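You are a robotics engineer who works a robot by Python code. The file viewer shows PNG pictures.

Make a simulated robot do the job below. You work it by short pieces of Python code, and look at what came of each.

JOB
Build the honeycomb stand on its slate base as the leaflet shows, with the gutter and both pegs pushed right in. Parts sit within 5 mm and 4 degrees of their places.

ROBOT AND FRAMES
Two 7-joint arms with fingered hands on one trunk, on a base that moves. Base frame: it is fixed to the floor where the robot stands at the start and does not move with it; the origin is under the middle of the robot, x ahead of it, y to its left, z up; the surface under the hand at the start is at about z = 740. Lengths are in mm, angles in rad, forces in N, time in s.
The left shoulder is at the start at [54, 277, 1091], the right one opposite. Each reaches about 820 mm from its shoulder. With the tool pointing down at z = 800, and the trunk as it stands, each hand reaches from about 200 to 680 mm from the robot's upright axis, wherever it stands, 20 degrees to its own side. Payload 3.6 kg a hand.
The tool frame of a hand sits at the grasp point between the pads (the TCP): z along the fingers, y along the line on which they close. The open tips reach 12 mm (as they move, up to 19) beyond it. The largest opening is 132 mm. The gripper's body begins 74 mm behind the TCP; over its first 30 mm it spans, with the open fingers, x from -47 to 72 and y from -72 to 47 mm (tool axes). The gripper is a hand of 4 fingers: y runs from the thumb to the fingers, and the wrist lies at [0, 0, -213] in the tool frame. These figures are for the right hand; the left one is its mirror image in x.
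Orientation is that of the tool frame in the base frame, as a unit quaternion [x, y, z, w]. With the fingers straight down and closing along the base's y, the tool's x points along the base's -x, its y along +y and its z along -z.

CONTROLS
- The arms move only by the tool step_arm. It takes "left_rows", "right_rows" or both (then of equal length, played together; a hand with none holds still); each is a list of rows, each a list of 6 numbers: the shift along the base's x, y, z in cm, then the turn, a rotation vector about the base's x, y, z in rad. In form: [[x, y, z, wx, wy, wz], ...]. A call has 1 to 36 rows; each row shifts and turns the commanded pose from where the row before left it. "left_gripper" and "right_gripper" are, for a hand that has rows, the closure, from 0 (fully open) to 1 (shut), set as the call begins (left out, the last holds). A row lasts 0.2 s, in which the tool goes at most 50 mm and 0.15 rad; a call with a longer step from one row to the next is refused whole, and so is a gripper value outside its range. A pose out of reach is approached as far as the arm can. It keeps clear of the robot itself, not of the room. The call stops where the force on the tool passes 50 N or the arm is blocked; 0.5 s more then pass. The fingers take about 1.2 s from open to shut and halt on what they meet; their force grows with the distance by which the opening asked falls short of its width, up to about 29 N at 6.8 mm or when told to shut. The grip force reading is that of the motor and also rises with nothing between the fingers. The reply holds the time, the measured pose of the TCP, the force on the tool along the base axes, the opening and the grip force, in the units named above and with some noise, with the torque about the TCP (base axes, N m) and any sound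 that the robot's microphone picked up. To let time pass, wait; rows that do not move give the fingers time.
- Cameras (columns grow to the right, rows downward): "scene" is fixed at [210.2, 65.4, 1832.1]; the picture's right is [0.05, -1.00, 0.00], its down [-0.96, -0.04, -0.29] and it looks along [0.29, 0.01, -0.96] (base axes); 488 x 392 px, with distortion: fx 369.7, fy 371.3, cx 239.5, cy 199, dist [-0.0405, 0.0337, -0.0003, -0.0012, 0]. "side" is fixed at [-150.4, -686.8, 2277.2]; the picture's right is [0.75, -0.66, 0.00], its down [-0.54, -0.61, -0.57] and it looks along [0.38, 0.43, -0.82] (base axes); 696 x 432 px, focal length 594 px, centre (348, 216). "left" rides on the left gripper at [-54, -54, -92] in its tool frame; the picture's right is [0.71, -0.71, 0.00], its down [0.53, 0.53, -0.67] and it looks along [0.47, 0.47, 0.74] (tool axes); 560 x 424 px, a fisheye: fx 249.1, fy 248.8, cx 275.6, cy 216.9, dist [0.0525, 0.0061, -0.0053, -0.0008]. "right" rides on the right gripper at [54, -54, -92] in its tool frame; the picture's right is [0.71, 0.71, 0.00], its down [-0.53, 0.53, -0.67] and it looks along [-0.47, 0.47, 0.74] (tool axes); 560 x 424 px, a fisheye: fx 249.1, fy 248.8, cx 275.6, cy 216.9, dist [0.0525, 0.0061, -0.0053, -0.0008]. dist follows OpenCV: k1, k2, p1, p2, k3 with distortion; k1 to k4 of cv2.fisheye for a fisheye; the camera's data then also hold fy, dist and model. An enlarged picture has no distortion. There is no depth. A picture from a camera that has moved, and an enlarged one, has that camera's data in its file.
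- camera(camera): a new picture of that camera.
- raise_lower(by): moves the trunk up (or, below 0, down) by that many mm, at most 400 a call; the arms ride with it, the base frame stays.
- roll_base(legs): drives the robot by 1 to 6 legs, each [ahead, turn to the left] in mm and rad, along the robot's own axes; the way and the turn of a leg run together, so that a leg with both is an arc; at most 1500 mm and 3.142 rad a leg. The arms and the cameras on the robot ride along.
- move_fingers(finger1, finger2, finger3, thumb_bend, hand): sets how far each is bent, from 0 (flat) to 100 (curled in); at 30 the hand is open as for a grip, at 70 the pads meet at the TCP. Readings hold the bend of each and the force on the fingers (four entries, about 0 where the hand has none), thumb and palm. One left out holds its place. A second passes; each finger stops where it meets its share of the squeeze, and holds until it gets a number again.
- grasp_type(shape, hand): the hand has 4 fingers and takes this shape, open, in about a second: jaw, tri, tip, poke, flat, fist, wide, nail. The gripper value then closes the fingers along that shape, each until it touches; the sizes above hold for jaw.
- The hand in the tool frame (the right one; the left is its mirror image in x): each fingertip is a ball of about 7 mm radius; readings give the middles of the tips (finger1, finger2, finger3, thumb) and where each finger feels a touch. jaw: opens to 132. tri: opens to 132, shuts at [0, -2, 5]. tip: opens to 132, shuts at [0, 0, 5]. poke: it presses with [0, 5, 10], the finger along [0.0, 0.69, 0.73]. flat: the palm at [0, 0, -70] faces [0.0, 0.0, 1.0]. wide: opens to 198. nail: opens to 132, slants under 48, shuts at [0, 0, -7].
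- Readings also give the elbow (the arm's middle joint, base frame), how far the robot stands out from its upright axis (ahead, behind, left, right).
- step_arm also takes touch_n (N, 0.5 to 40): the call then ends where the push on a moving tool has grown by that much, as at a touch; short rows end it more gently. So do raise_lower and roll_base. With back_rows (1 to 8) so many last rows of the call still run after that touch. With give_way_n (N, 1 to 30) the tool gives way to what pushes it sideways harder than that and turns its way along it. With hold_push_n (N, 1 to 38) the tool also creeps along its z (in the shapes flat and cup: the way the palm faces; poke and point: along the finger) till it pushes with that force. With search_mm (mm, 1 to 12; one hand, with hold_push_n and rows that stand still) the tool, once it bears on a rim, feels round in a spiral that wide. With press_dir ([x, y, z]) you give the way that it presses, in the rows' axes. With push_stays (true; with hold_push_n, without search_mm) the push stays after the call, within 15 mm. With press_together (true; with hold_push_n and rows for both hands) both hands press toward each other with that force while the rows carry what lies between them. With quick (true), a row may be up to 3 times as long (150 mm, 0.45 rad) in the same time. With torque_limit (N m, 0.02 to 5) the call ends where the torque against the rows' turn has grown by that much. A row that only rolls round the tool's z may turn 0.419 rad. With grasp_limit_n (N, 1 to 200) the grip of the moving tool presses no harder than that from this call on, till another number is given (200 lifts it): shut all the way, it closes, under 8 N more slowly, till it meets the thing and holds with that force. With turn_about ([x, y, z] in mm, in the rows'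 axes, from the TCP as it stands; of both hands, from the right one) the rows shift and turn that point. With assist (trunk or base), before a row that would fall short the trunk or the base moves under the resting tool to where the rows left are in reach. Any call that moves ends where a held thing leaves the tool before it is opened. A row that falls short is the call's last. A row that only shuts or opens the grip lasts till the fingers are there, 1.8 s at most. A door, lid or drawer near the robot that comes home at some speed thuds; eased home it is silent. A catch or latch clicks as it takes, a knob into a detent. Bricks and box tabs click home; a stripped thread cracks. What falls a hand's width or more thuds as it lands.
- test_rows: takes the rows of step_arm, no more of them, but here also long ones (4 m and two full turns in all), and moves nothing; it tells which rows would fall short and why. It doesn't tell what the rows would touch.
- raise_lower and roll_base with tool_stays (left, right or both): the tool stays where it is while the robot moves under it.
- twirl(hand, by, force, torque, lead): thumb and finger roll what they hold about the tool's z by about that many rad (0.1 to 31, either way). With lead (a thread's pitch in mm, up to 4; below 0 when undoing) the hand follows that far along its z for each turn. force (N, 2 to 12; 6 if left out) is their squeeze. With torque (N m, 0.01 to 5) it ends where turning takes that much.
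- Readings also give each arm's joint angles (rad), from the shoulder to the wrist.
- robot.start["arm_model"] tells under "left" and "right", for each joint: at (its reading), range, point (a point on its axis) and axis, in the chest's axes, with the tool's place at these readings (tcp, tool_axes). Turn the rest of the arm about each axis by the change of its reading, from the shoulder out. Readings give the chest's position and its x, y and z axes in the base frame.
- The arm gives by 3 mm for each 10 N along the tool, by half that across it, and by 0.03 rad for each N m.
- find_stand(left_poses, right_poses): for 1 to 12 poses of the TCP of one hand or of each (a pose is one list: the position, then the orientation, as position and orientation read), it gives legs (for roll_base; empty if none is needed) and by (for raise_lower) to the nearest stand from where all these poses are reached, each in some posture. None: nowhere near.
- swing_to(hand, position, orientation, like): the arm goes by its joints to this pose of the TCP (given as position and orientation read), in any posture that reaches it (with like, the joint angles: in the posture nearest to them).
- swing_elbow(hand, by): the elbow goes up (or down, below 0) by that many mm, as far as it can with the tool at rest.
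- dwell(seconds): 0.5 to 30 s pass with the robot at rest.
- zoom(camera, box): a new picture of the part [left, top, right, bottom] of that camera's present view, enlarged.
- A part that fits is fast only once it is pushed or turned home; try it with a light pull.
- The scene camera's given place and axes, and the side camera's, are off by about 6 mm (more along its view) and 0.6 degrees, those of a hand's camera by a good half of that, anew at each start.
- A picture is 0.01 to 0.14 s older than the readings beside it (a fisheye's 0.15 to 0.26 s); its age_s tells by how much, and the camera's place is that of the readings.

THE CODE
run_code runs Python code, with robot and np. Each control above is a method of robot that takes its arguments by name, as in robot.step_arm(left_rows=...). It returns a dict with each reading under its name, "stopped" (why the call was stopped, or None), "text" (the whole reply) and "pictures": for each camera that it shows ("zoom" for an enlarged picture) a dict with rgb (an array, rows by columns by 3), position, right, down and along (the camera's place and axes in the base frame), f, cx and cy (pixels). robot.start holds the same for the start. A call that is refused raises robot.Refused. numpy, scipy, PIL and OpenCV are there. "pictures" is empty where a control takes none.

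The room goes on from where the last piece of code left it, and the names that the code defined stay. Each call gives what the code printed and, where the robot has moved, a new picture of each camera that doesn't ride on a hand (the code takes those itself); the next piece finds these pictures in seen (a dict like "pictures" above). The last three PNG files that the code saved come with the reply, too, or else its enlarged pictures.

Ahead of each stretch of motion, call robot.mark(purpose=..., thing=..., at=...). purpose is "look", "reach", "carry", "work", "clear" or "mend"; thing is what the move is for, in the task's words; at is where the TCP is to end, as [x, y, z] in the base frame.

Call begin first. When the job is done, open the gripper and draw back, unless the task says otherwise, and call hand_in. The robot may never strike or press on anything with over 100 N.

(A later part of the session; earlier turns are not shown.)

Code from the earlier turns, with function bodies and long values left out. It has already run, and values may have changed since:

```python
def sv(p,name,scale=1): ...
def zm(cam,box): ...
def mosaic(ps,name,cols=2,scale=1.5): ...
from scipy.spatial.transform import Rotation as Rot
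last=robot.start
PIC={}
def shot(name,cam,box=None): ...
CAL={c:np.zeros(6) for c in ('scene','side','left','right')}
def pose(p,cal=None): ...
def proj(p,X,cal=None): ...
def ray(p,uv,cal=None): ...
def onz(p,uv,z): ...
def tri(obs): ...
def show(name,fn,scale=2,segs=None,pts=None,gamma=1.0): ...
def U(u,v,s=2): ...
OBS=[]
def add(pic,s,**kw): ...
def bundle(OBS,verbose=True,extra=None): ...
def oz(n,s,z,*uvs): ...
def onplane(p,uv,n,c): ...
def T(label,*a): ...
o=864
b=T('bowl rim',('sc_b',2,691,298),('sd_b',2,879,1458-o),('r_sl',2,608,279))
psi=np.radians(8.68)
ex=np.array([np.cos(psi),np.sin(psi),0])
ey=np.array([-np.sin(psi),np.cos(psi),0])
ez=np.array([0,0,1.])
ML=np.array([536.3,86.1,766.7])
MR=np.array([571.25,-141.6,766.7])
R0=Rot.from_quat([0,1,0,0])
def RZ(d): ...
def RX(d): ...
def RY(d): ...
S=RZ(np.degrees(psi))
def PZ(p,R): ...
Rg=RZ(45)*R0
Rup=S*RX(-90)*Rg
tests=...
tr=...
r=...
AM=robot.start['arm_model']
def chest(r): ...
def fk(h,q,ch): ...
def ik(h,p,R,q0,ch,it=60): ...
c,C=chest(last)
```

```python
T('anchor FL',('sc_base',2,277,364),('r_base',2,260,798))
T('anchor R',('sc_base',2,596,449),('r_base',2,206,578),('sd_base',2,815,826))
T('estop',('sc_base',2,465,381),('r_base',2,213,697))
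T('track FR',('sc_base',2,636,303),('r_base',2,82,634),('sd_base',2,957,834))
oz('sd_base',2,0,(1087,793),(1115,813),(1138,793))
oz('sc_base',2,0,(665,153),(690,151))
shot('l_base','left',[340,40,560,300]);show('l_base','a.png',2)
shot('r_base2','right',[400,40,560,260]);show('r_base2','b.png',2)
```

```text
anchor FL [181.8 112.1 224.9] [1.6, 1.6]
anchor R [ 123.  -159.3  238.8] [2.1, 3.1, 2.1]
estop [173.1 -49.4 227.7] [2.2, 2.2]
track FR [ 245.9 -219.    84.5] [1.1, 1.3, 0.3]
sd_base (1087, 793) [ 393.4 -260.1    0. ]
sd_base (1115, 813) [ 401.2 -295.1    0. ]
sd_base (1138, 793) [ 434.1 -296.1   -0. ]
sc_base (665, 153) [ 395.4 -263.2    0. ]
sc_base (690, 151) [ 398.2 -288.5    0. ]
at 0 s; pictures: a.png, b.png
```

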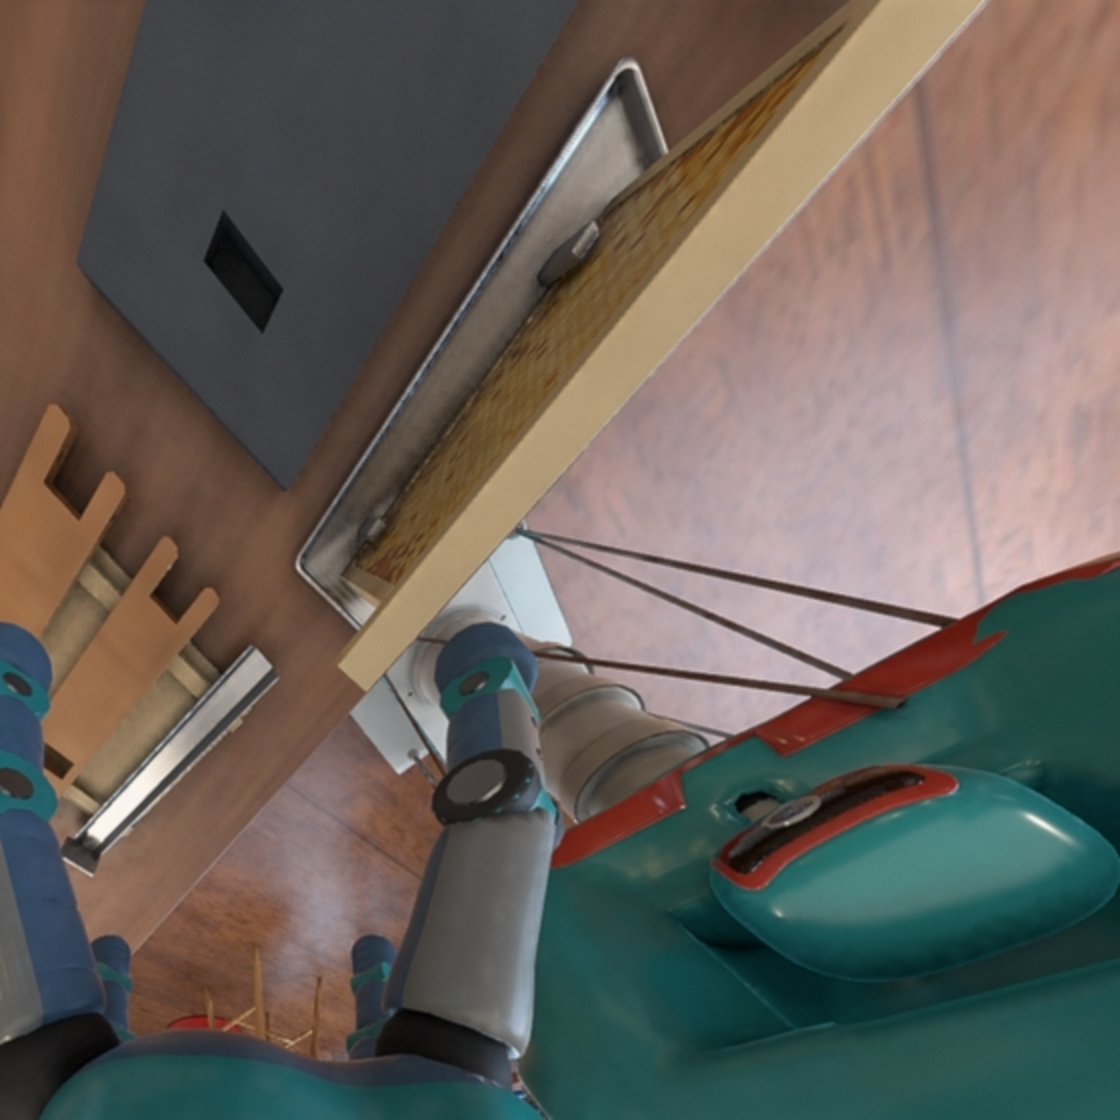

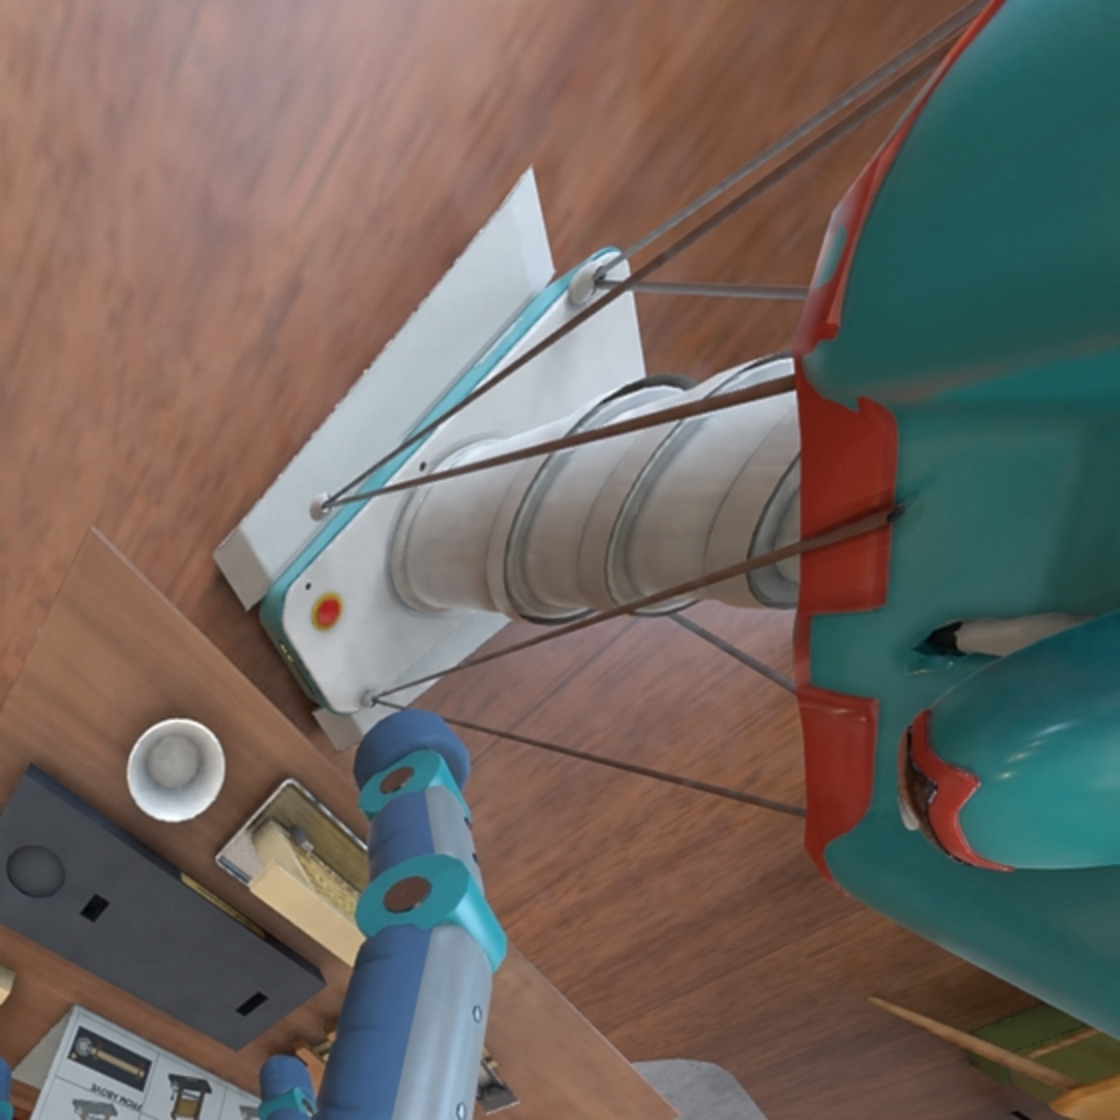

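```python
T('cable top',('l_base',2,903,703),('r_base2',2,900,513))
T('head lens',('l_base',2,790,812),('r_base2',2,905,800))
T('head visor R',('l_base',2,957,787),('r_base2',2,925,712))
T('red notch',('l_base',2,683,808),('r_base2',2,878,700))
def cur(h): return np.array(last[h+'_position'],float),Rot.from_quat(last[h+'_orientation'])
from scipy.interpolate import PchipInterpolator
from scipy.spatial.transform import Slerp
def path(p0,Ra,wps,v=42,w=0.13,ease=True,n=None):
    """smooth rows through waypoints [(p,R),...]; v mm/row, w rad/row peak"""
    P=np.array([p0]+[np.asarray(a[0],float) for a in wps]);Rs=[Ra]
    for a in wps: Rs.append(a[1] if a[1] is not None else Rs[-1])
    d=[max(np.linalg.norm(P[i+1]-P[i])/v,(Rs[i+1]*Rs[i].inv()).magnitude()/w,1e-3) for i in range(len(wps))]
    s=np.r_[0,np.cumsum(d)]
    f=PchipInterpolator(s,P) if len(P)>2 else (lambda t:P[0]+np.outer(np.asarray(t)/s[-1],P[1]-P[0]))
    sl=Slerp(s,Rot.concatenate(Rs))
    N=n or max(2,int(np.ceil(s[-1]+(1.5 if ease else 0))))
    while True:
        k=np.arange(N)+.5;sp=np.minimum(1,np.minimum(k,N-k)/1.7) if ease else np.ones(N)
        t=np.clip(np.r_[0,np.cumsum(sp)]/sp.sum()*s[-1],0,s[-1])
        X=f(t);Q=sl(t)
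        rows=np.c_[np.diff(X,axis=0)/10,(Q[1:]*Q[:-1].inv()).as_rotvec()]
        if np.linalg.norm(rows[:,:3],axis=1).max()<=4.95 and np.linalg.norm(rows[:,3:],axis=1).max()<=.148: break
        N+=1
    return rows.tolist(),X,Q
def brief(r,hs=('left','right')):
    print('t',r.get('time'),'stopped',r.get('stopped'))
    for h in hs:
        print(h,r[h+'_position'],np.round(r[h+'_orientation'],4),'F',r[h+'_wrist_force'],'T',r[h+'_wrist_torque'],'w',r[h+'_gripper_width'],'g',r[h+'_finger_force'])
        print('   q',r[h+'_joint angles'],'elbow',r[h+'_elbow'])
def do(fn,**kw):
    global last
    r=getattr(robot,fn)(**kw)
    if 'left_position' in r: last=r
    return r
def go(h,wps,grip=None,v=42,w=.13,ease=True,n=None,start=None,**kw):
    p,R=start or cur(h)
    rows,X,Q=path(p,R,wps,v,w,ease,n)
    a={h+'_rows':rows};
    if grip is not None: a[h+'_gripper']=grip
    r=do('step_arm',**a,**kw);brief(r,(h,));return r
def test(h,wps,start=None):
    p,R=cur(h);rows,X,Q=path(p,R,wps)
    while len(rows)>36:
        X=np.r_[X[:-1:2],X[-1:]];Q=Rot.concatenate([Q[:-1:2],Q[-1:]]);rows=np.c_[np.diff(X,axis=0)/10,(Q[1:]*Q[:-1].inv()).as_rotvec()].tolist()
    r=robot.test_rows(**{h+'_rows':rows});print(r['text']);return r
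r=test('left',[([472,285,860],Rg),([472,285,773],Rg),([472,285,850],Rg),([500,200,1060],RX(-45)*Rg),(MR+ey*10+ez*260,Rup),(MR+ey*10+ez*199,Rup)]);print(r)
```

```text
cable top [115.3 -75.3 888.8] [2.6, 2.6]
head lens [159.   21.9 951.7] [0.9, 0.9]
head visor R [153.  -28.  961.8] [8.6, 8.6]
red notch [108.4  31.8 879.2] [1.5, 1.5]
every row is in reach
left fingertips at the last pose, as now bent (base frame): [[621.0, -129.0, 915.0], [519.0, -144.0, 915.0], [519.0, -145.0, 1018.0], [621.0, -129.0, 1018.0]]
{'stopped': None, 'text': 'every row is in reach\nleft fingertips at the last pose, as now bent (base frame): [[621.0, -129.0, 915.0], [519.0, -144.0, 915.0], [519.0, -145.0, 1018.0], [621.0, -129.0, 1018.0]]', 'every row is in reach': '', 'left fingertips at the last pose, as now bent (base frame)': [[621.0, -129.0, 915.0], [519.0, -144.0, 915.0], [519.0, -145.0, 1018.0], [621.0, -129.0, 1018.0]], 'pictures': {}}
at 0 s; pictures: scene, side
```

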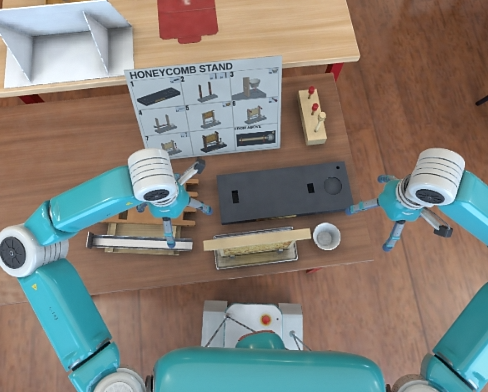

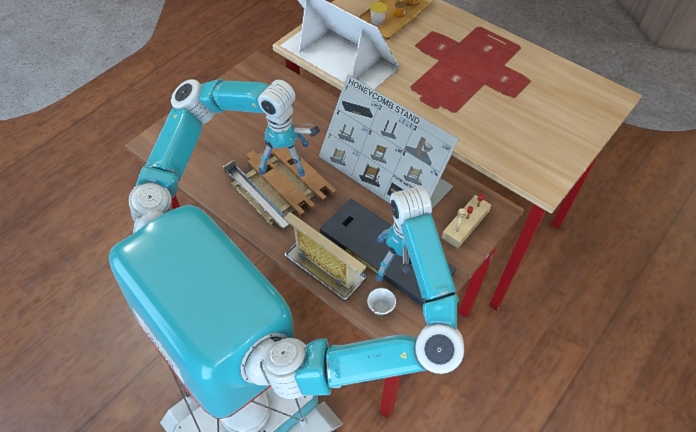

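```python
RgA=RZ(45-0.3)*R0
robot.mark(purpose='reach',thing='right upright (narrow tenon)',at=[471.6,287,773])
r=go('left',[([471.6,287,845],RgA)],grip=0.17)
print(r['left_fingertips'],r['left_bend'],r['chest position'])
shot('l1','left');shot('l1z','left',[140,40,420,290])
show('l1','a.png',2);show('l1z','b.png',2)
shot('sd_t2','side',[235,135,345,215]);show('sd_t2','c.png',2)
```

```text
t 2.6 stopped None
left [472.0, 287.6, 845.5] [-0.38   0.925  0.001  0.001] F [0.0, -0.3, -1.1] T [0.0, 0.01, 0.0] w 108.1 g 0.0
   q [1.3, 1.143, -1.216, 1.803, -1.585, 1.48, 0.14] elbow [273.4, 500.9, 1088.3]
[[-61.1, 0.0, 4.5], [-0.6, 61.2, 4.3], [61.2, 0.1, 4.9], [-0.1, -61.1, 5.0]] [37.0, 37.0, 37.0, 38.0] [14.0, 0.6, 1072.9]
at 3 s; pictures: scene, side, a.png, b.png, c.png
```

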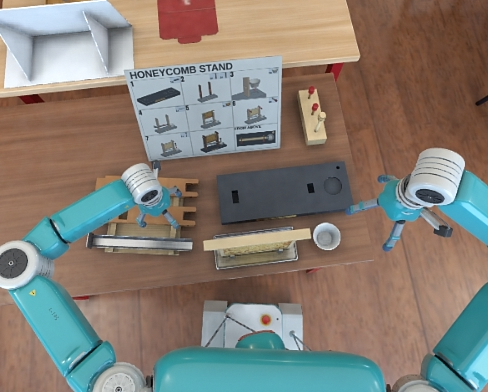

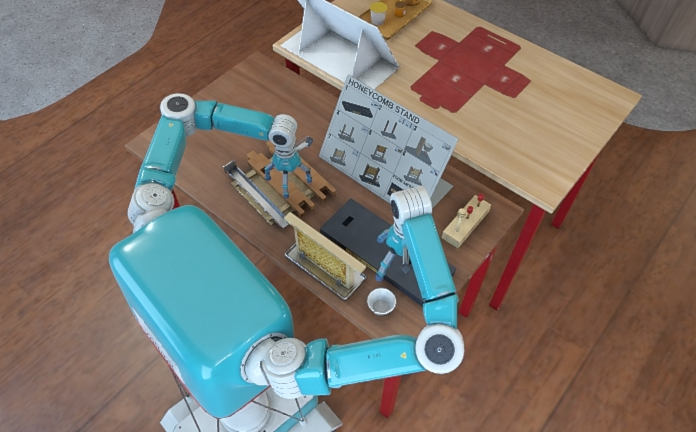

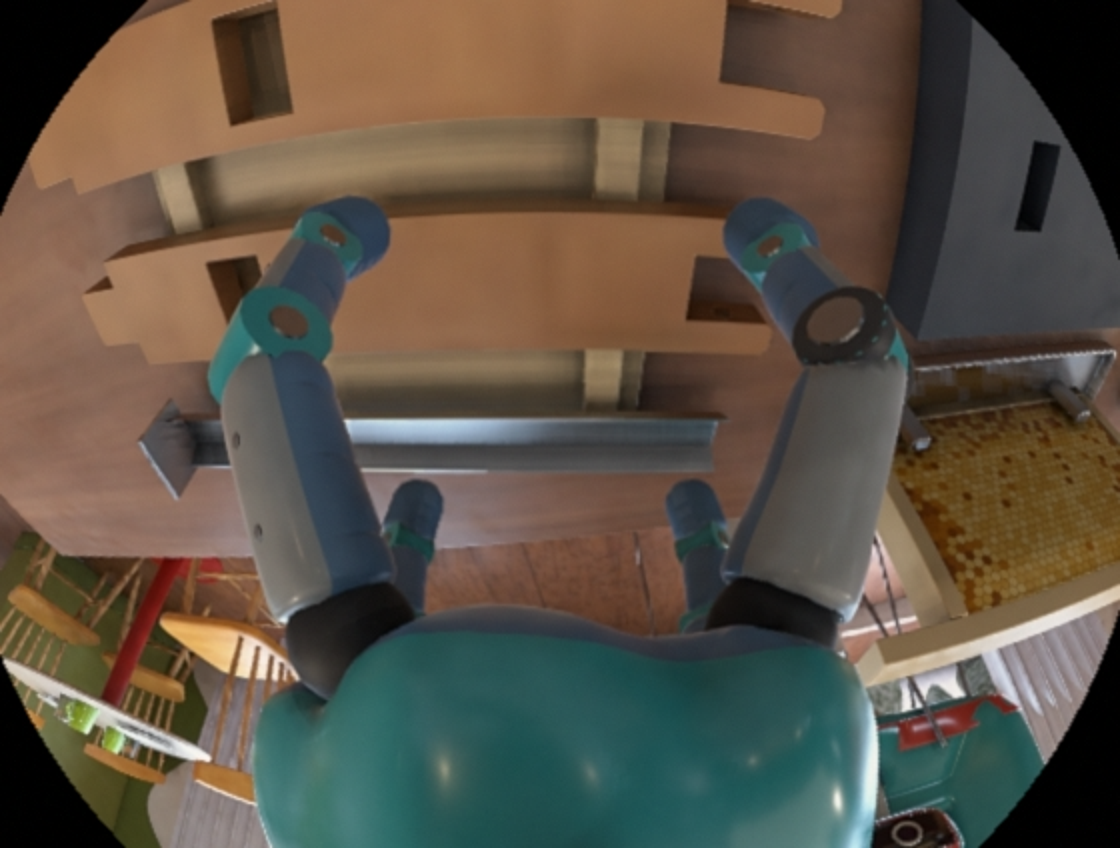

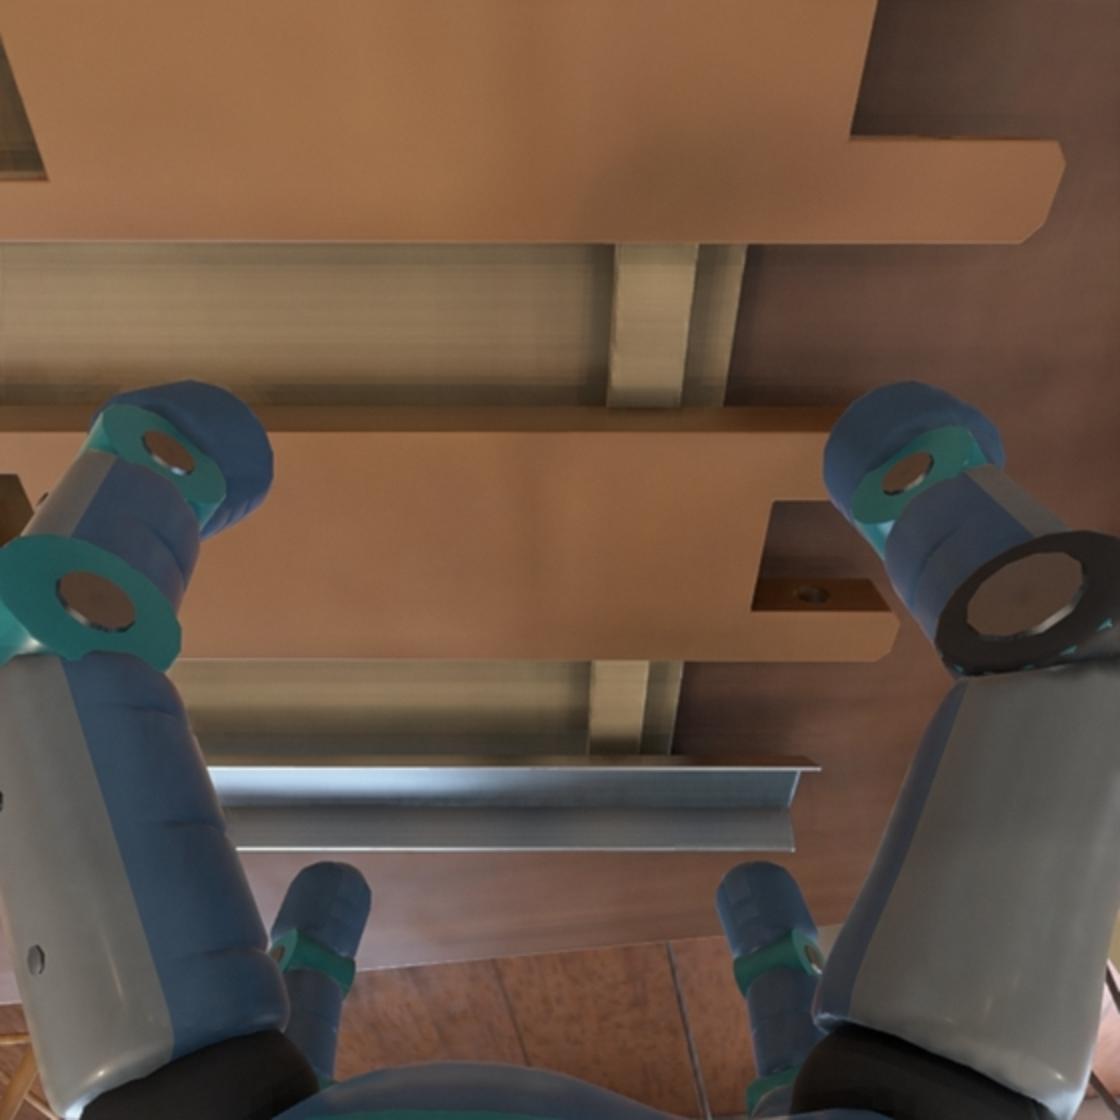

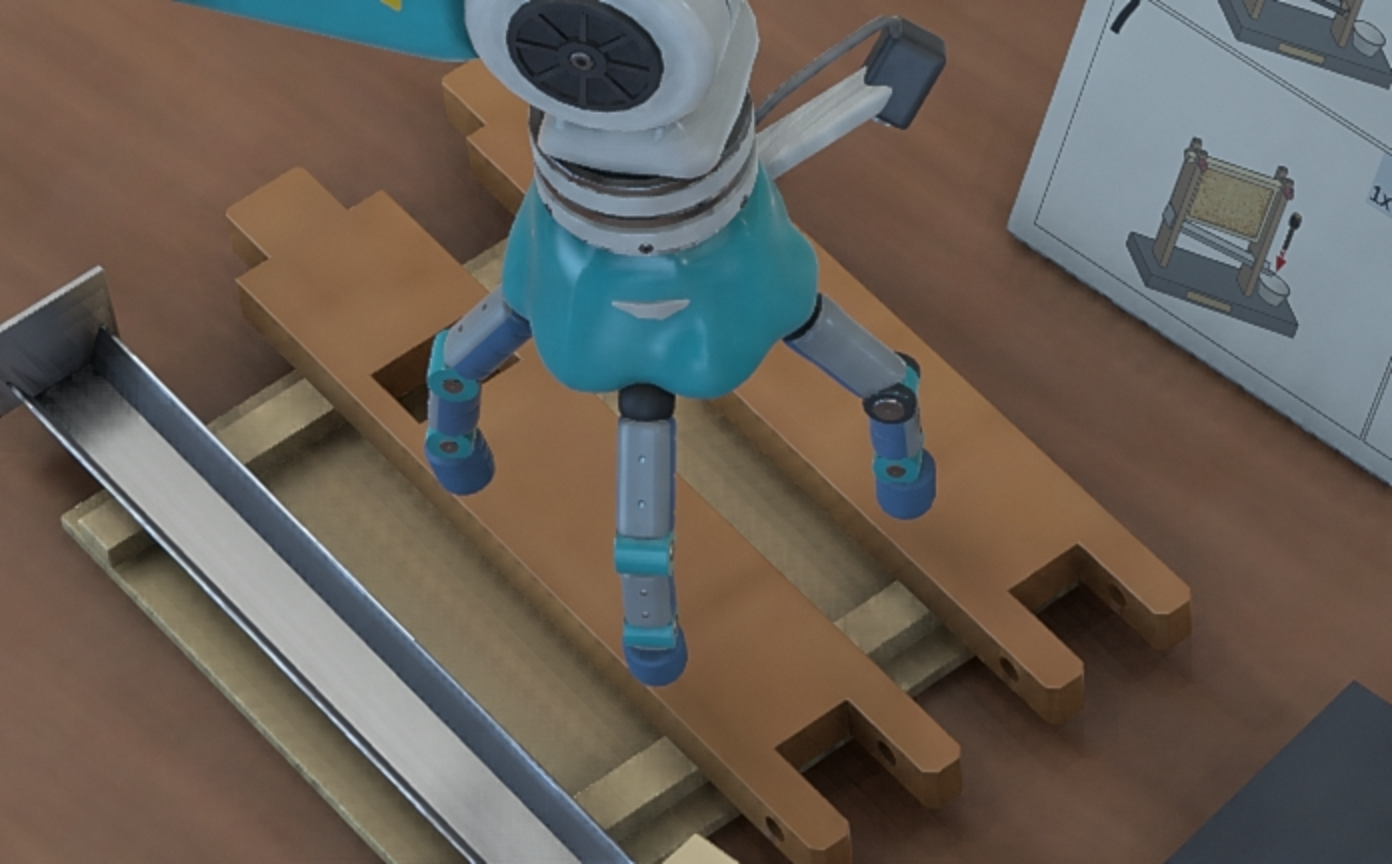

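```python
shot('l1r','left',[400,20,560,200]);shot('l1l','left',[5,0,175,200]);shot('sc_rk2','scene',[80,165,220,265])
show('l1r','a.png',2,gamma=.7);show('l1l','b.png',2,gamma=.7);show('sc_rk2','c.png',3,gamma=.7)
```

```text
at 3 s; pictures: a.png, b.png, c.png
```

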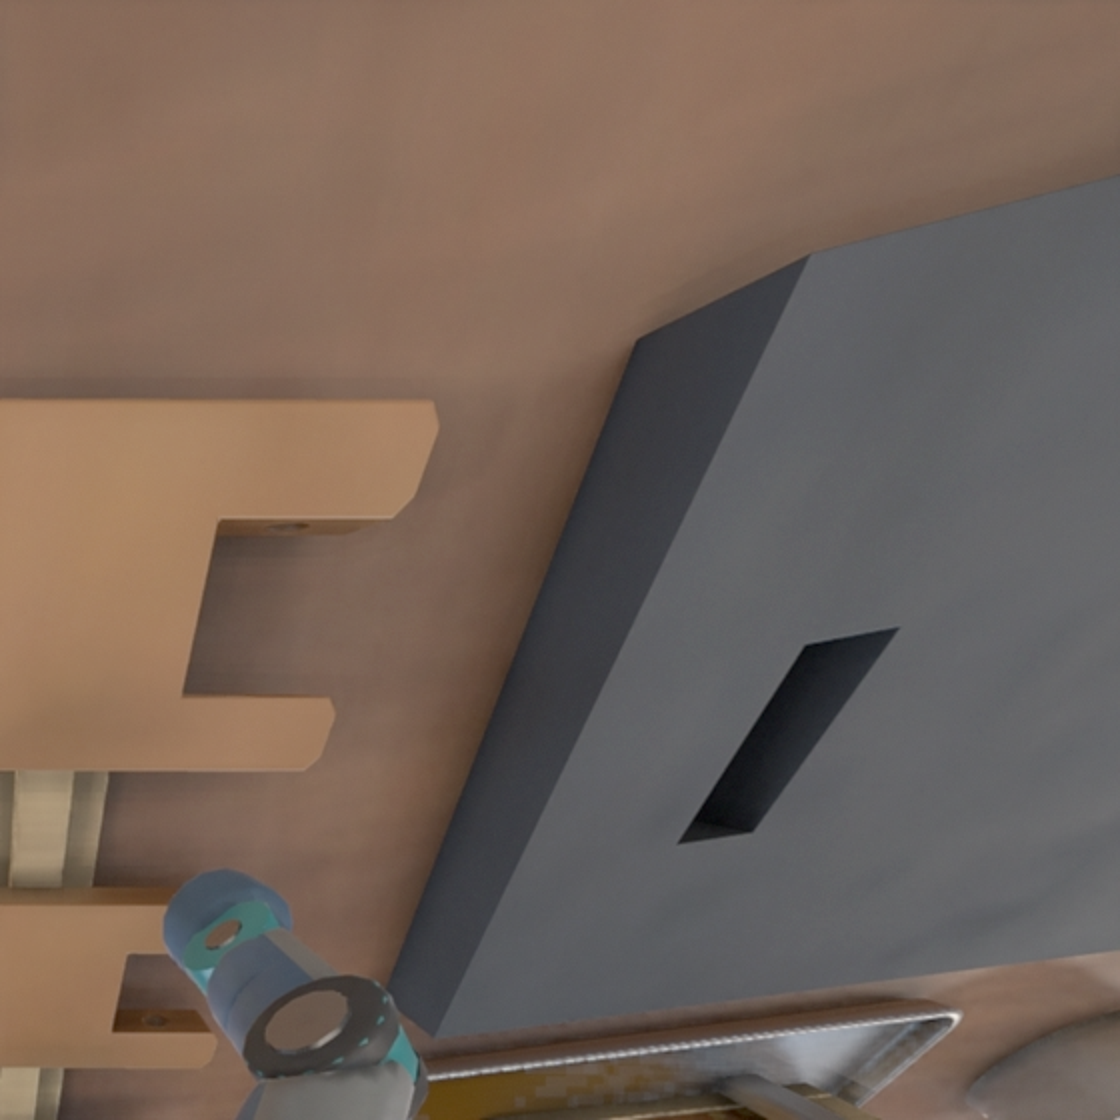

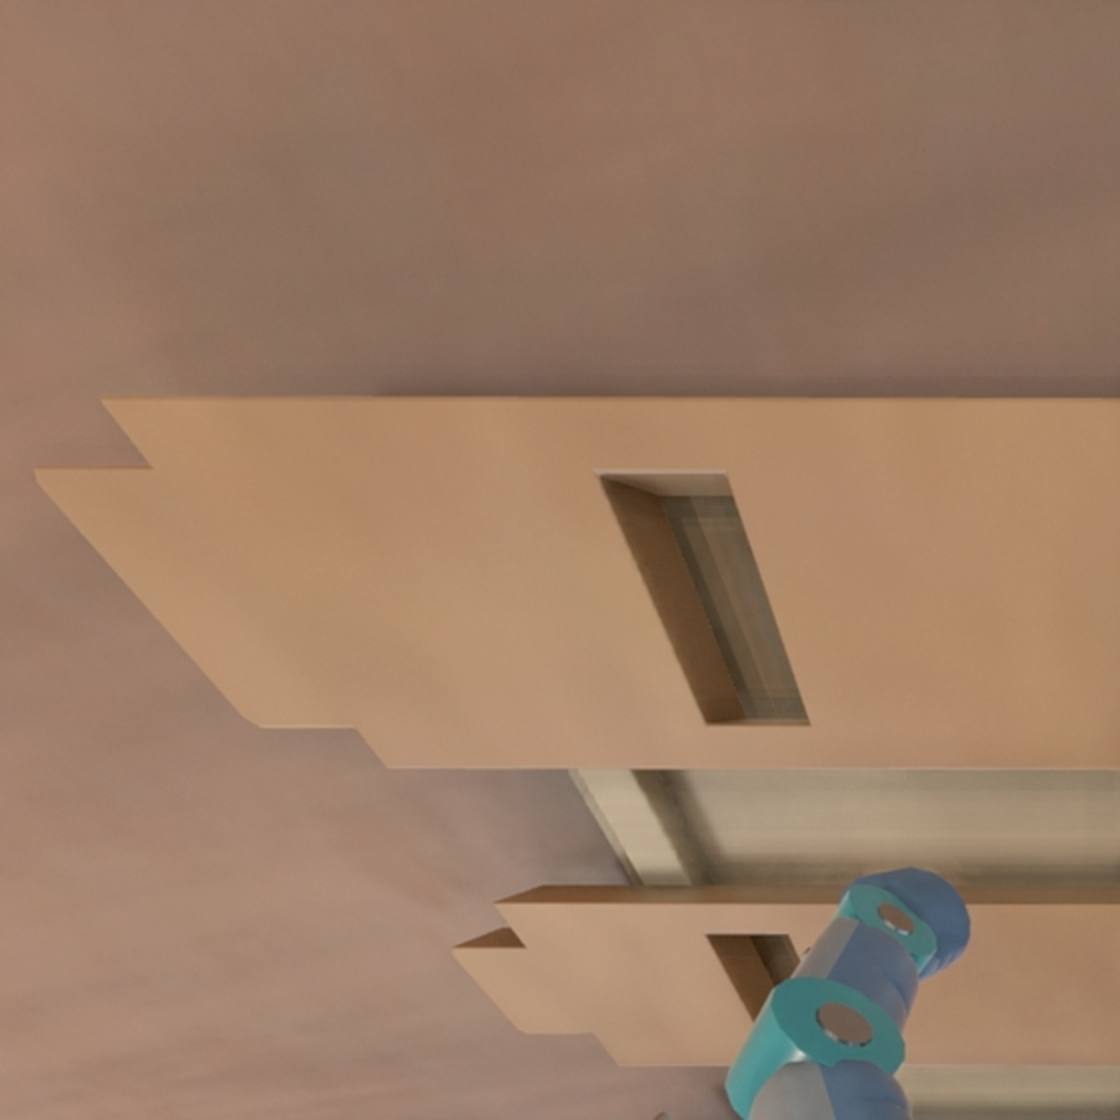

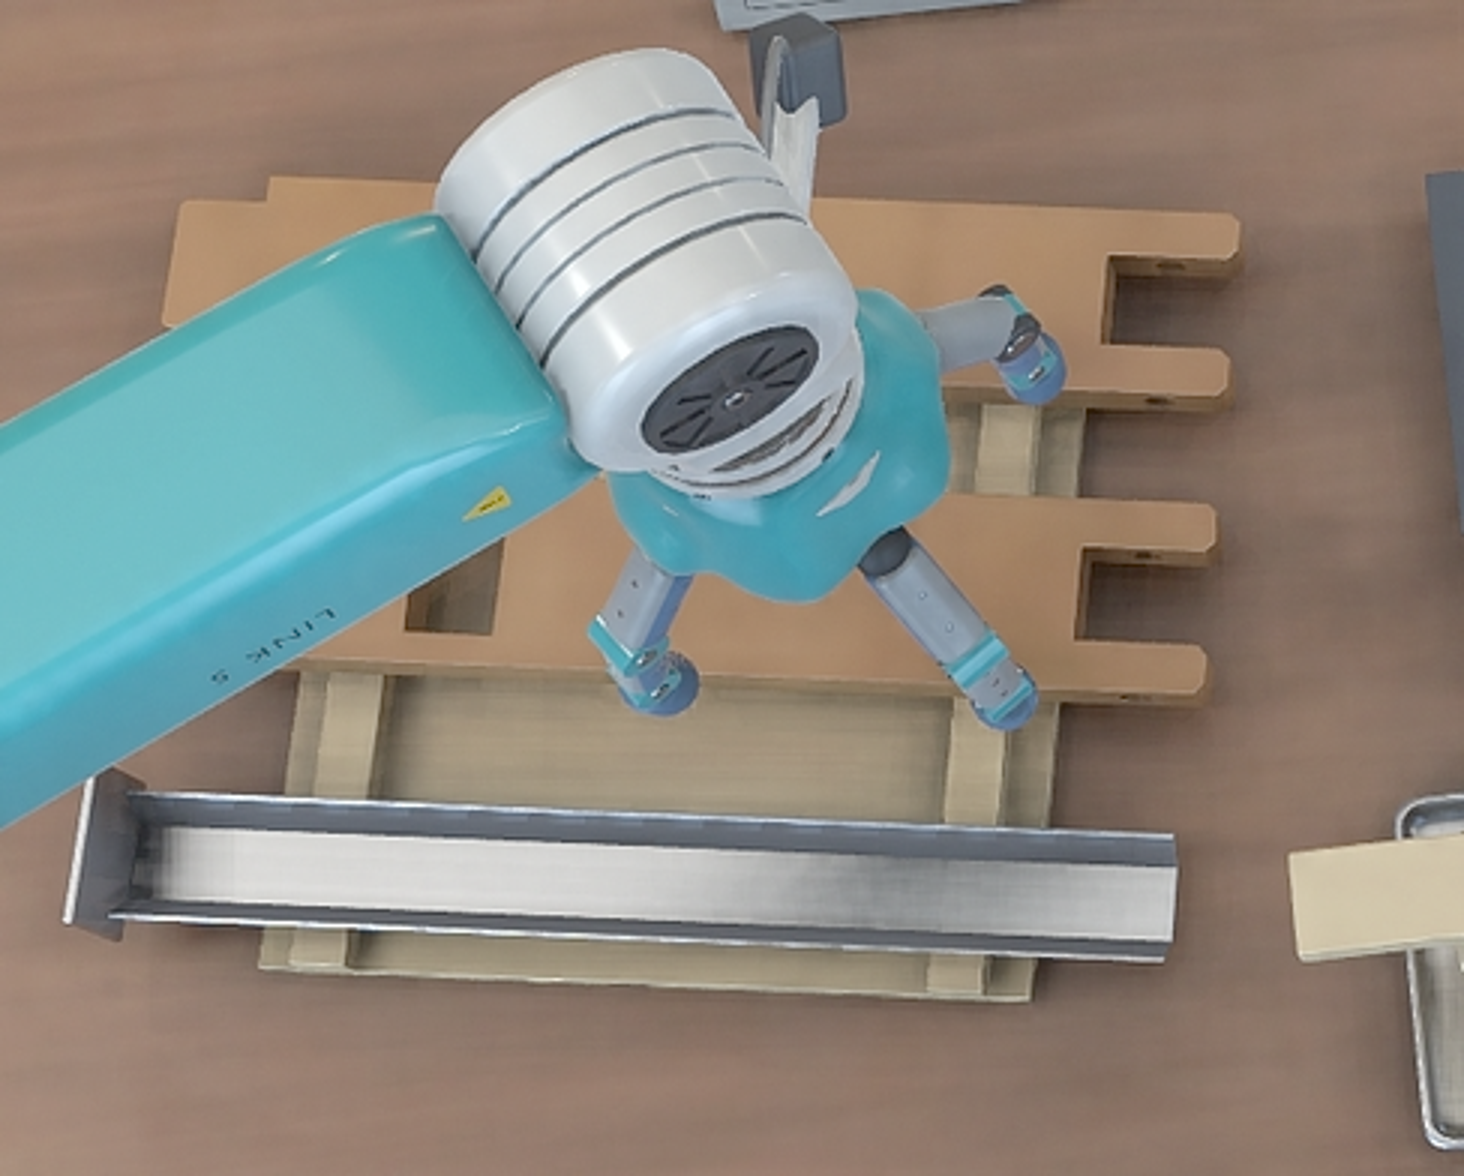

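```python
for n in ('l1','l1z','l1r','l1l','l_rk','l_t','l_f'): print(n,PIC[n]['position'],np.round(PIC[n]['right'],5).tolist(),np.round(PIC[n]['along'],5).tolist())
add('l1z',2,uBn=(849,139),uAf=(773,501),uAn=(751,611),uBw1=(49,181),gTf=(821,768),gTn=(794,851))
add('l1r',2,uBf=(218,519),uBn=(182,696),uAf=(128,954),uAn=(111,1032),sBL=(810,254),sFL=(436,1037),sLBL=(803,645),sLBR=(900,627),sLFL=(677,844),sLFR=(754,832))
add('l1l',2,uBsf=(100,398),uBtf=(152,469),uBtn=(357,728),uBsn=(388,768),uBw1=(811,725),uBw2=(706,725),uBw3=(594,470),uBw4=(726,470),uAsf=(494,903),uAtf=(526,948),uAtn=(594,1034),uAsn=(619,1066),uAw3=(706,934),uAw4=(789,935))
add('l_rk',2,uBsf=(298,805),uBtf=(314,816),uBw4=(397,648),uBw3=(378,687))
add('sd_t',2,uAsf=(453,218),uAtf=(400,249),uAtn=(272,327),uAsn=(220,364),uAw3=(597,414),uAw4=(673,489),uBw2=(897,368),uBw1=(975,442))
add('sc_rk2',3,uBsf=(270,177),uBtf=(266,201),uBf=(1108,255),uBn=(1101,344),uAf=(1082,547),uAn=(1075,639),gTf=(1173,834),gTn=(1164,961))
add('l_f',2,gTf=(799,571),gTn=(907,697))
cal,PT=bundle(OBS); CAL.update(cal)
```

```text
l1 [549.3 285.4 937.6] [-0.0048, -1.0, -0.0039] [-0.6685, 0.0062, -0.7437]
l1z [549.3 285.4 937.6] [-0.0048, -1.0, -0.0039] [-0.6685, 0.0062, -0.7437]
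l1r [549.3 285.4 937.6] [-0.0048, -1.0, -0.0039] [-0.6685, 0.0062, -0.7437]
l1l [549.3 285.4 937.6] [-0.0048, -1.0, -0.0039] [-0.6685, 0.0062, -0.7437]
l_rk [ 469.3  154.1 1151.3] [-0.7064, -0.7078, 0.0001] [-0.4726, 0.4716, -0.7445]
l_t [ 469.3  154.1 1151.3] [-0.7064, -0.7078, 0.0001] [-0.4726, 0.4716, -0.7445]
l_f [ 469.3  154.1 1151.3] [-0.7064, -0.7078, 0.0001] [-0.4726, 0.4716, -0.7445]
scene [-0.221  0.209  0.607] [ 3.036 -3.653  9.858]
side [ 0.188  0.042 -0.104] [-0.277  0.334 13.144]
left [-0.135 -0.05   0.008] [-1.39   0.834 -1.765]
right [ 0.261  0.115 -0.097] [1.938 0.573 0.173]
bFL [453.9 123.3 742.4] [('sc_sl', [0.0, -0.1]), ('r_sl', [0.1, -0.1])]
fBR [ 422.9 -112.8  882.7] [('sc_sl', [0.0, -0.1]), ('sd_sl', [-0.1, 0.4]), ('r_sl', [0.0, 0.3])]
fFR [ 397.5 -116.2  883.4] [('sc_sl', [0.1, -0.2]), ('sd_sl', [-0.2, 0.1])]
gTf [404.9 205.7 769.6] [('l1z', [-0.3, 0.2]), ('sc_rk2', [0.2, -0.1]), ('l_f', [0.0, -0.1])]
gTn [369.9 205.9 769.6] [('l1z', [-0.2, -0.1]), ('sc_rk2', [-0.0, -0.5]), ('l_f', [0.3, 0.1])]
sBL [600.7 145.6 770.8] [('sc_sl', [-0.0, 0.3]), ('sd_sl', [-0.8, -0.2]), ('r_sl', [-0.2, 0.7]), ('sd_rk', [0.0, -0.0]), ('l1r', [0.3, 0.1])]
sBR [ 660.3 -245.5  770.9] [('sc_sl', [-0.0, 0.4]), ('sd_sl', [0.0, -0.5]), ('r_sl', [-0.2, -0.2])]
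sD [ 639.2 -224.3  770.9] [('sc_sl', [0.1, -0.1]), ('r_sl', [0.1, -0.0])]
sFL [454.5 123.2 770.8] [('sc_sl', [-0.2, -0.6]), ('sd_sl', [0.0, -0.2]), ('r_sl', [0.3, 0.2]), ('l_rk', [2.3, -1.1]), ('sd_rk', [-0.4, -0.8]), ('l1r', [-0.5, 0.3])]
sFR [ 514.  -268.   770.9] [('r_sl', [0.0, 0.0])]
sLBL [553.3  98.  770.8] [('sc_sl', [-0.2, 0.3]), ('sd_sl', [-0.6, -0.0]), ('r_sl', [0.1, -0.4]), ('sd_rk', [-0.3, -0.0]), ('l1r', [0.4, -0.2])]
sLBR [556.1  80.1 770.9] [('sc_sl', [-0.4, 0.3]), ('sd_sl', [0.3, 0.1]), ('r_sl', [-0.3, -0.3]), ('sd_rk', [0.4, 0.3]), ('l1r', [-0.4, -0.3])]
sLFL [514.1  91.8 770.9] [('sc_sl', [-0.2, -0.1]), ('sd_sl', [-0.1, 0.2]), ('r_sl', [0.2, -0.3]), ('l_rk', [0.4, 0.6]), ('sd_rk', [-0.0, -0.0]), ('l1r', [0.3, -0.8])]
sLFR [516.9  74.  770.9] [('sc_sl', [0.1, 0.0]), ('sd_sl', [0.3, 0.1]), ('r_sl', [-0.2, -0.8]), ('l_rk', [0.2, 0.5]), ('sd_rk', [0.2, 0.1]), ('l1r', [-0.2, -0.7])]
sRBL [ 583.4 -128.2  770.9] [('sc_sl', [-0.1, 0.0]), ('r_sl', [-0.1, -0.1])]
sRBR [ 585.8 -146.2  770.9] [('sc_sl', [-0.1, 0.2]), ('r_sl', [-0.2, 0.1])]
sRFL [ 553.4 -133.3  770.8] [('sc_sl', [0.7, 0.4]), ('r_sl', [0.2, 1.0])]
sRFR [ 556.5 -150.9  770.9] [('sc_sl', [0.0, -0.3]), ('r_sl', [0.2, -0.2])]
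uAf [485.  236.5 773.5] [('l_rk', [-0.5, 0.0]), ('sd_rk', [0.3, -0.0]), ('l1z', [0.1, 0.2]), ('l1r', [-0.2, 0.3]), ('sc_rk2', [0.3, -0.0])]
uAn [458.4 236.6 773.5] [('l_rk', [-0.0, 0.5]), ('sd_rk', [0.5, -0.4]), ('l1z', [-0.1, 0.0]), ('l1r', [0.3, 0.3]), ('sc_rk2', [0.2, -0.0])]
uAsf [500.5 481.8 773.5] [('l1l', [-0.1, 0.4]), ('sd_t', [0.2, -0.1])]
uAsn [445.5 481.8 773.6] [('l1l', [0.8, -0.2]), ('sd_t', [-0.1, -0.5])]
uAtf [488.  482.2 773.6] [('l1l', [0.1, -0.5]), ('sd_t', [-0.2, 0.1])]
uAtn [458.1 482.5 773.6] [('l1l', [-0.1, 0.0]), ('sd_t', [0.0, 0.1])]
uAw3 [491.6 424.5 773.6] [('l1l', [0.1, 0.1]), ('sd_t', [0.0, -0.2])]
uAw4 [491.1 400.1 773.6] [('l1l', [-0.8, 0.3]), ('sd_t', [0.3, 0.4])]
uBf [572.1 236.  773.6] [('l_rk', [-0.3, -0.1]), ('sd_rk', [0.1, -0.0]), ('l1r', [-0.0, 0.1]), ('sc_rk2', [-0.0, 0.1])]
uBn [545.3 236.1 773.6] [('l_rk', [-0.2, 0.4]), ('sd_rk', [0.6, 0.1]), ('l1z', [0.1, -0.1]), ('l1r', [-0.1, 0.3]), ('sc_rk2', [-0.1, -0.0])]
uBsf [588.  481.3 773.6] [('l1l', [-0.0, 0.3]), ('l_rk', [-0.7, -0.3]), ('sc_rk2', [0.1, -0.2])]
uBsn [532.8 481.6 773.6] [('l1l', [-0.0, -0.0])]
uBtf [579.9 481.7 773.6] [('l1l', [0.2, -0.2]), ('l_rk', [-0.4, -0.1]), ('sc_rk2', [-0.4, 0.4])]
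uBtn [540.7 481.5 773.6] [('l1l', [-0.0, -0.0])]
uBw1 [540.6 371.3 773.6] [('l1z', [-0.3, -0.2]), ('l1l', [-0.2, 0.3]), ('sd_t', [0.1, 1.0])]
uBw2 [541.  396.1 773.6] [('l1l', [0.6, -0.5]), ('sd_t', [-0.5, -0.3])]
uBw3 [579.2 396.2 773.6] [('l1l', [0.3, -0.0]), ('l_rk', [-1.3, 0.7])]
uBw4 [579.  371.  773.6] [('l1l', [-0.3, 0.4]), ('l_rk', [-0.1, -1.5])]
at 3 s; pictures: none, as the robot has not moved
```

```python
robot.mark(purpose='reach',thing='right upright (narrow tenon)',at=[471.9,281,769])
r=go('left',[([471.9,281,769],RgA)],v=25)
def grip(h,val,rows=1,**kw):
    r=do('step_arm',**{h+'_rows':[[0]*6]*rows,h+'_gripper':val},**kw);brief(r,(h,));print('  tips',r[h+'_fingertips'],r[h+'_bend'],r[h+'_finger forces']);return r
r=grip('left',1.0)
print(r['text'])
shot('l2','left');show('l2','a.png',2);shot('sd2','side',[235,140,345,225]);show('sd2','b.png',2)
```

```text
t 3.9 stopped None
left [471.6, 281.9, 771.0] [-0.38   0.925  0.002  0.   ] F [0.3, -0.7, 0.5] T [-0.01, -0.01, 0.02] w 108.1 g 0.0
   q [1.189, 1.063, -1.276, 1.751, -1.709, 1.367, 0.147] elbow [280.8, 489.8, 1049.4]
t 6.1 stopped None
left [471.9, 282.0, 771.2] [-0.38   0.925  0.001  0.001] F [0.6, -0.5, 0.0] T [0.0, -0.02, 0.02] w 75.4 g 29.1
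   q [1.19, 1.063, -1.276, 1.751, -1.71, 1.367, 0.148] elbow [280.8, 489.8, 1049.4]
  tips [[-45.6, 1.2, 5.5], [0.6, 42.4, 4.8], [41.6, 0.2, 4.3], [0.0, -46.4, 5.2]] [47.0, 48.0, 49.0, 46.0] [28.5, 28.3, 28.7, 0.0, 28.7, 0.1]
time: 6.1
left_position: [471.9, 282.0, 771.2]
left_orientation: [-0.38, 0.925, 0.001, 0.001]
left_wrist_force: [0.6, -0.5, 0.0]
left_mean force: [0.0, 0.19, 0.02]
left_wrist_torque: [0.0, -0.02, 0.02]
left_gripper_width: 75.4
left_finger_force: 29.1
left_shape: jaw
left_bend: [47.0, 48.0, 49.0, 46.0]
left_finger forces: [28.5, 28.3, 28.7, 0.0, 28.7, 0.1]
left_fingertips: [[-45.6, 1.2, 5.5], [0.6, 42.4, 4.8], [41.6, 0.2, 4.3], [0.0, -46.4, 5.2]]
left_touch: [[-43.4, 1.5, 5.0], [-2.1, 39.6, 4.8], [39.8, -2.1, 5.1], [1.7, -44.6, 4.8]]
left_joint angles: [1.19, 1.063, -1.276, 1.751, -1.71, 1.367, 0.148]
left_elbow: [280.8, 489.8, 1049.4]
right_position: [420.0, -239.4, 1084.2]
right_orientation: [0.0, 1.0, 0.0, -0.001]
right_wrist_force: [0.4, 0.0, 0.8]
right_mean force: [-0.09, -0.13, 0.1]
right_wrist_torque: [0.0, -0.01, 0.02]
right_gripper_width: 131.9
right_finger_force: 0.2
right_shape: jaw
right_bend: [30.0, 30.0, 30.0, 30.0]
right_finger forces: [0.0, 0.0, 0.0, 0.1, 0.0, 0.0]
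right_fingertips: [[71.9, -0.1, 4.9], [0.0, 71.9, 4.9], [-72.8, 0.3, 4.3], [-0.7, -73.3, 4.6]]
right_joint angles: [1.616, 1.093, -0.833, 1.794, 1.908, -2.009, -0.403]
right_elbow: [294.8, -464.9, 1166.6]
left joints allow a turn about the tool's z of: [3.142, -2.793]
trunk travel left (down, up): [-350.0, 326.0]
robot x, y, heading: [5.5, 0.6, 0.002]
stands out: [578.0, 250.0, 559.0, 538.0]
chest position: [14.2, 0.6, 1072.8]
chest axes: [[0.998, 0.0, -0.0631], [0.0, 1.0, 0.0], [0.0631, 0.0, 0.998]]
at 6 s; pictures: scene, side, a.png, b.png
```

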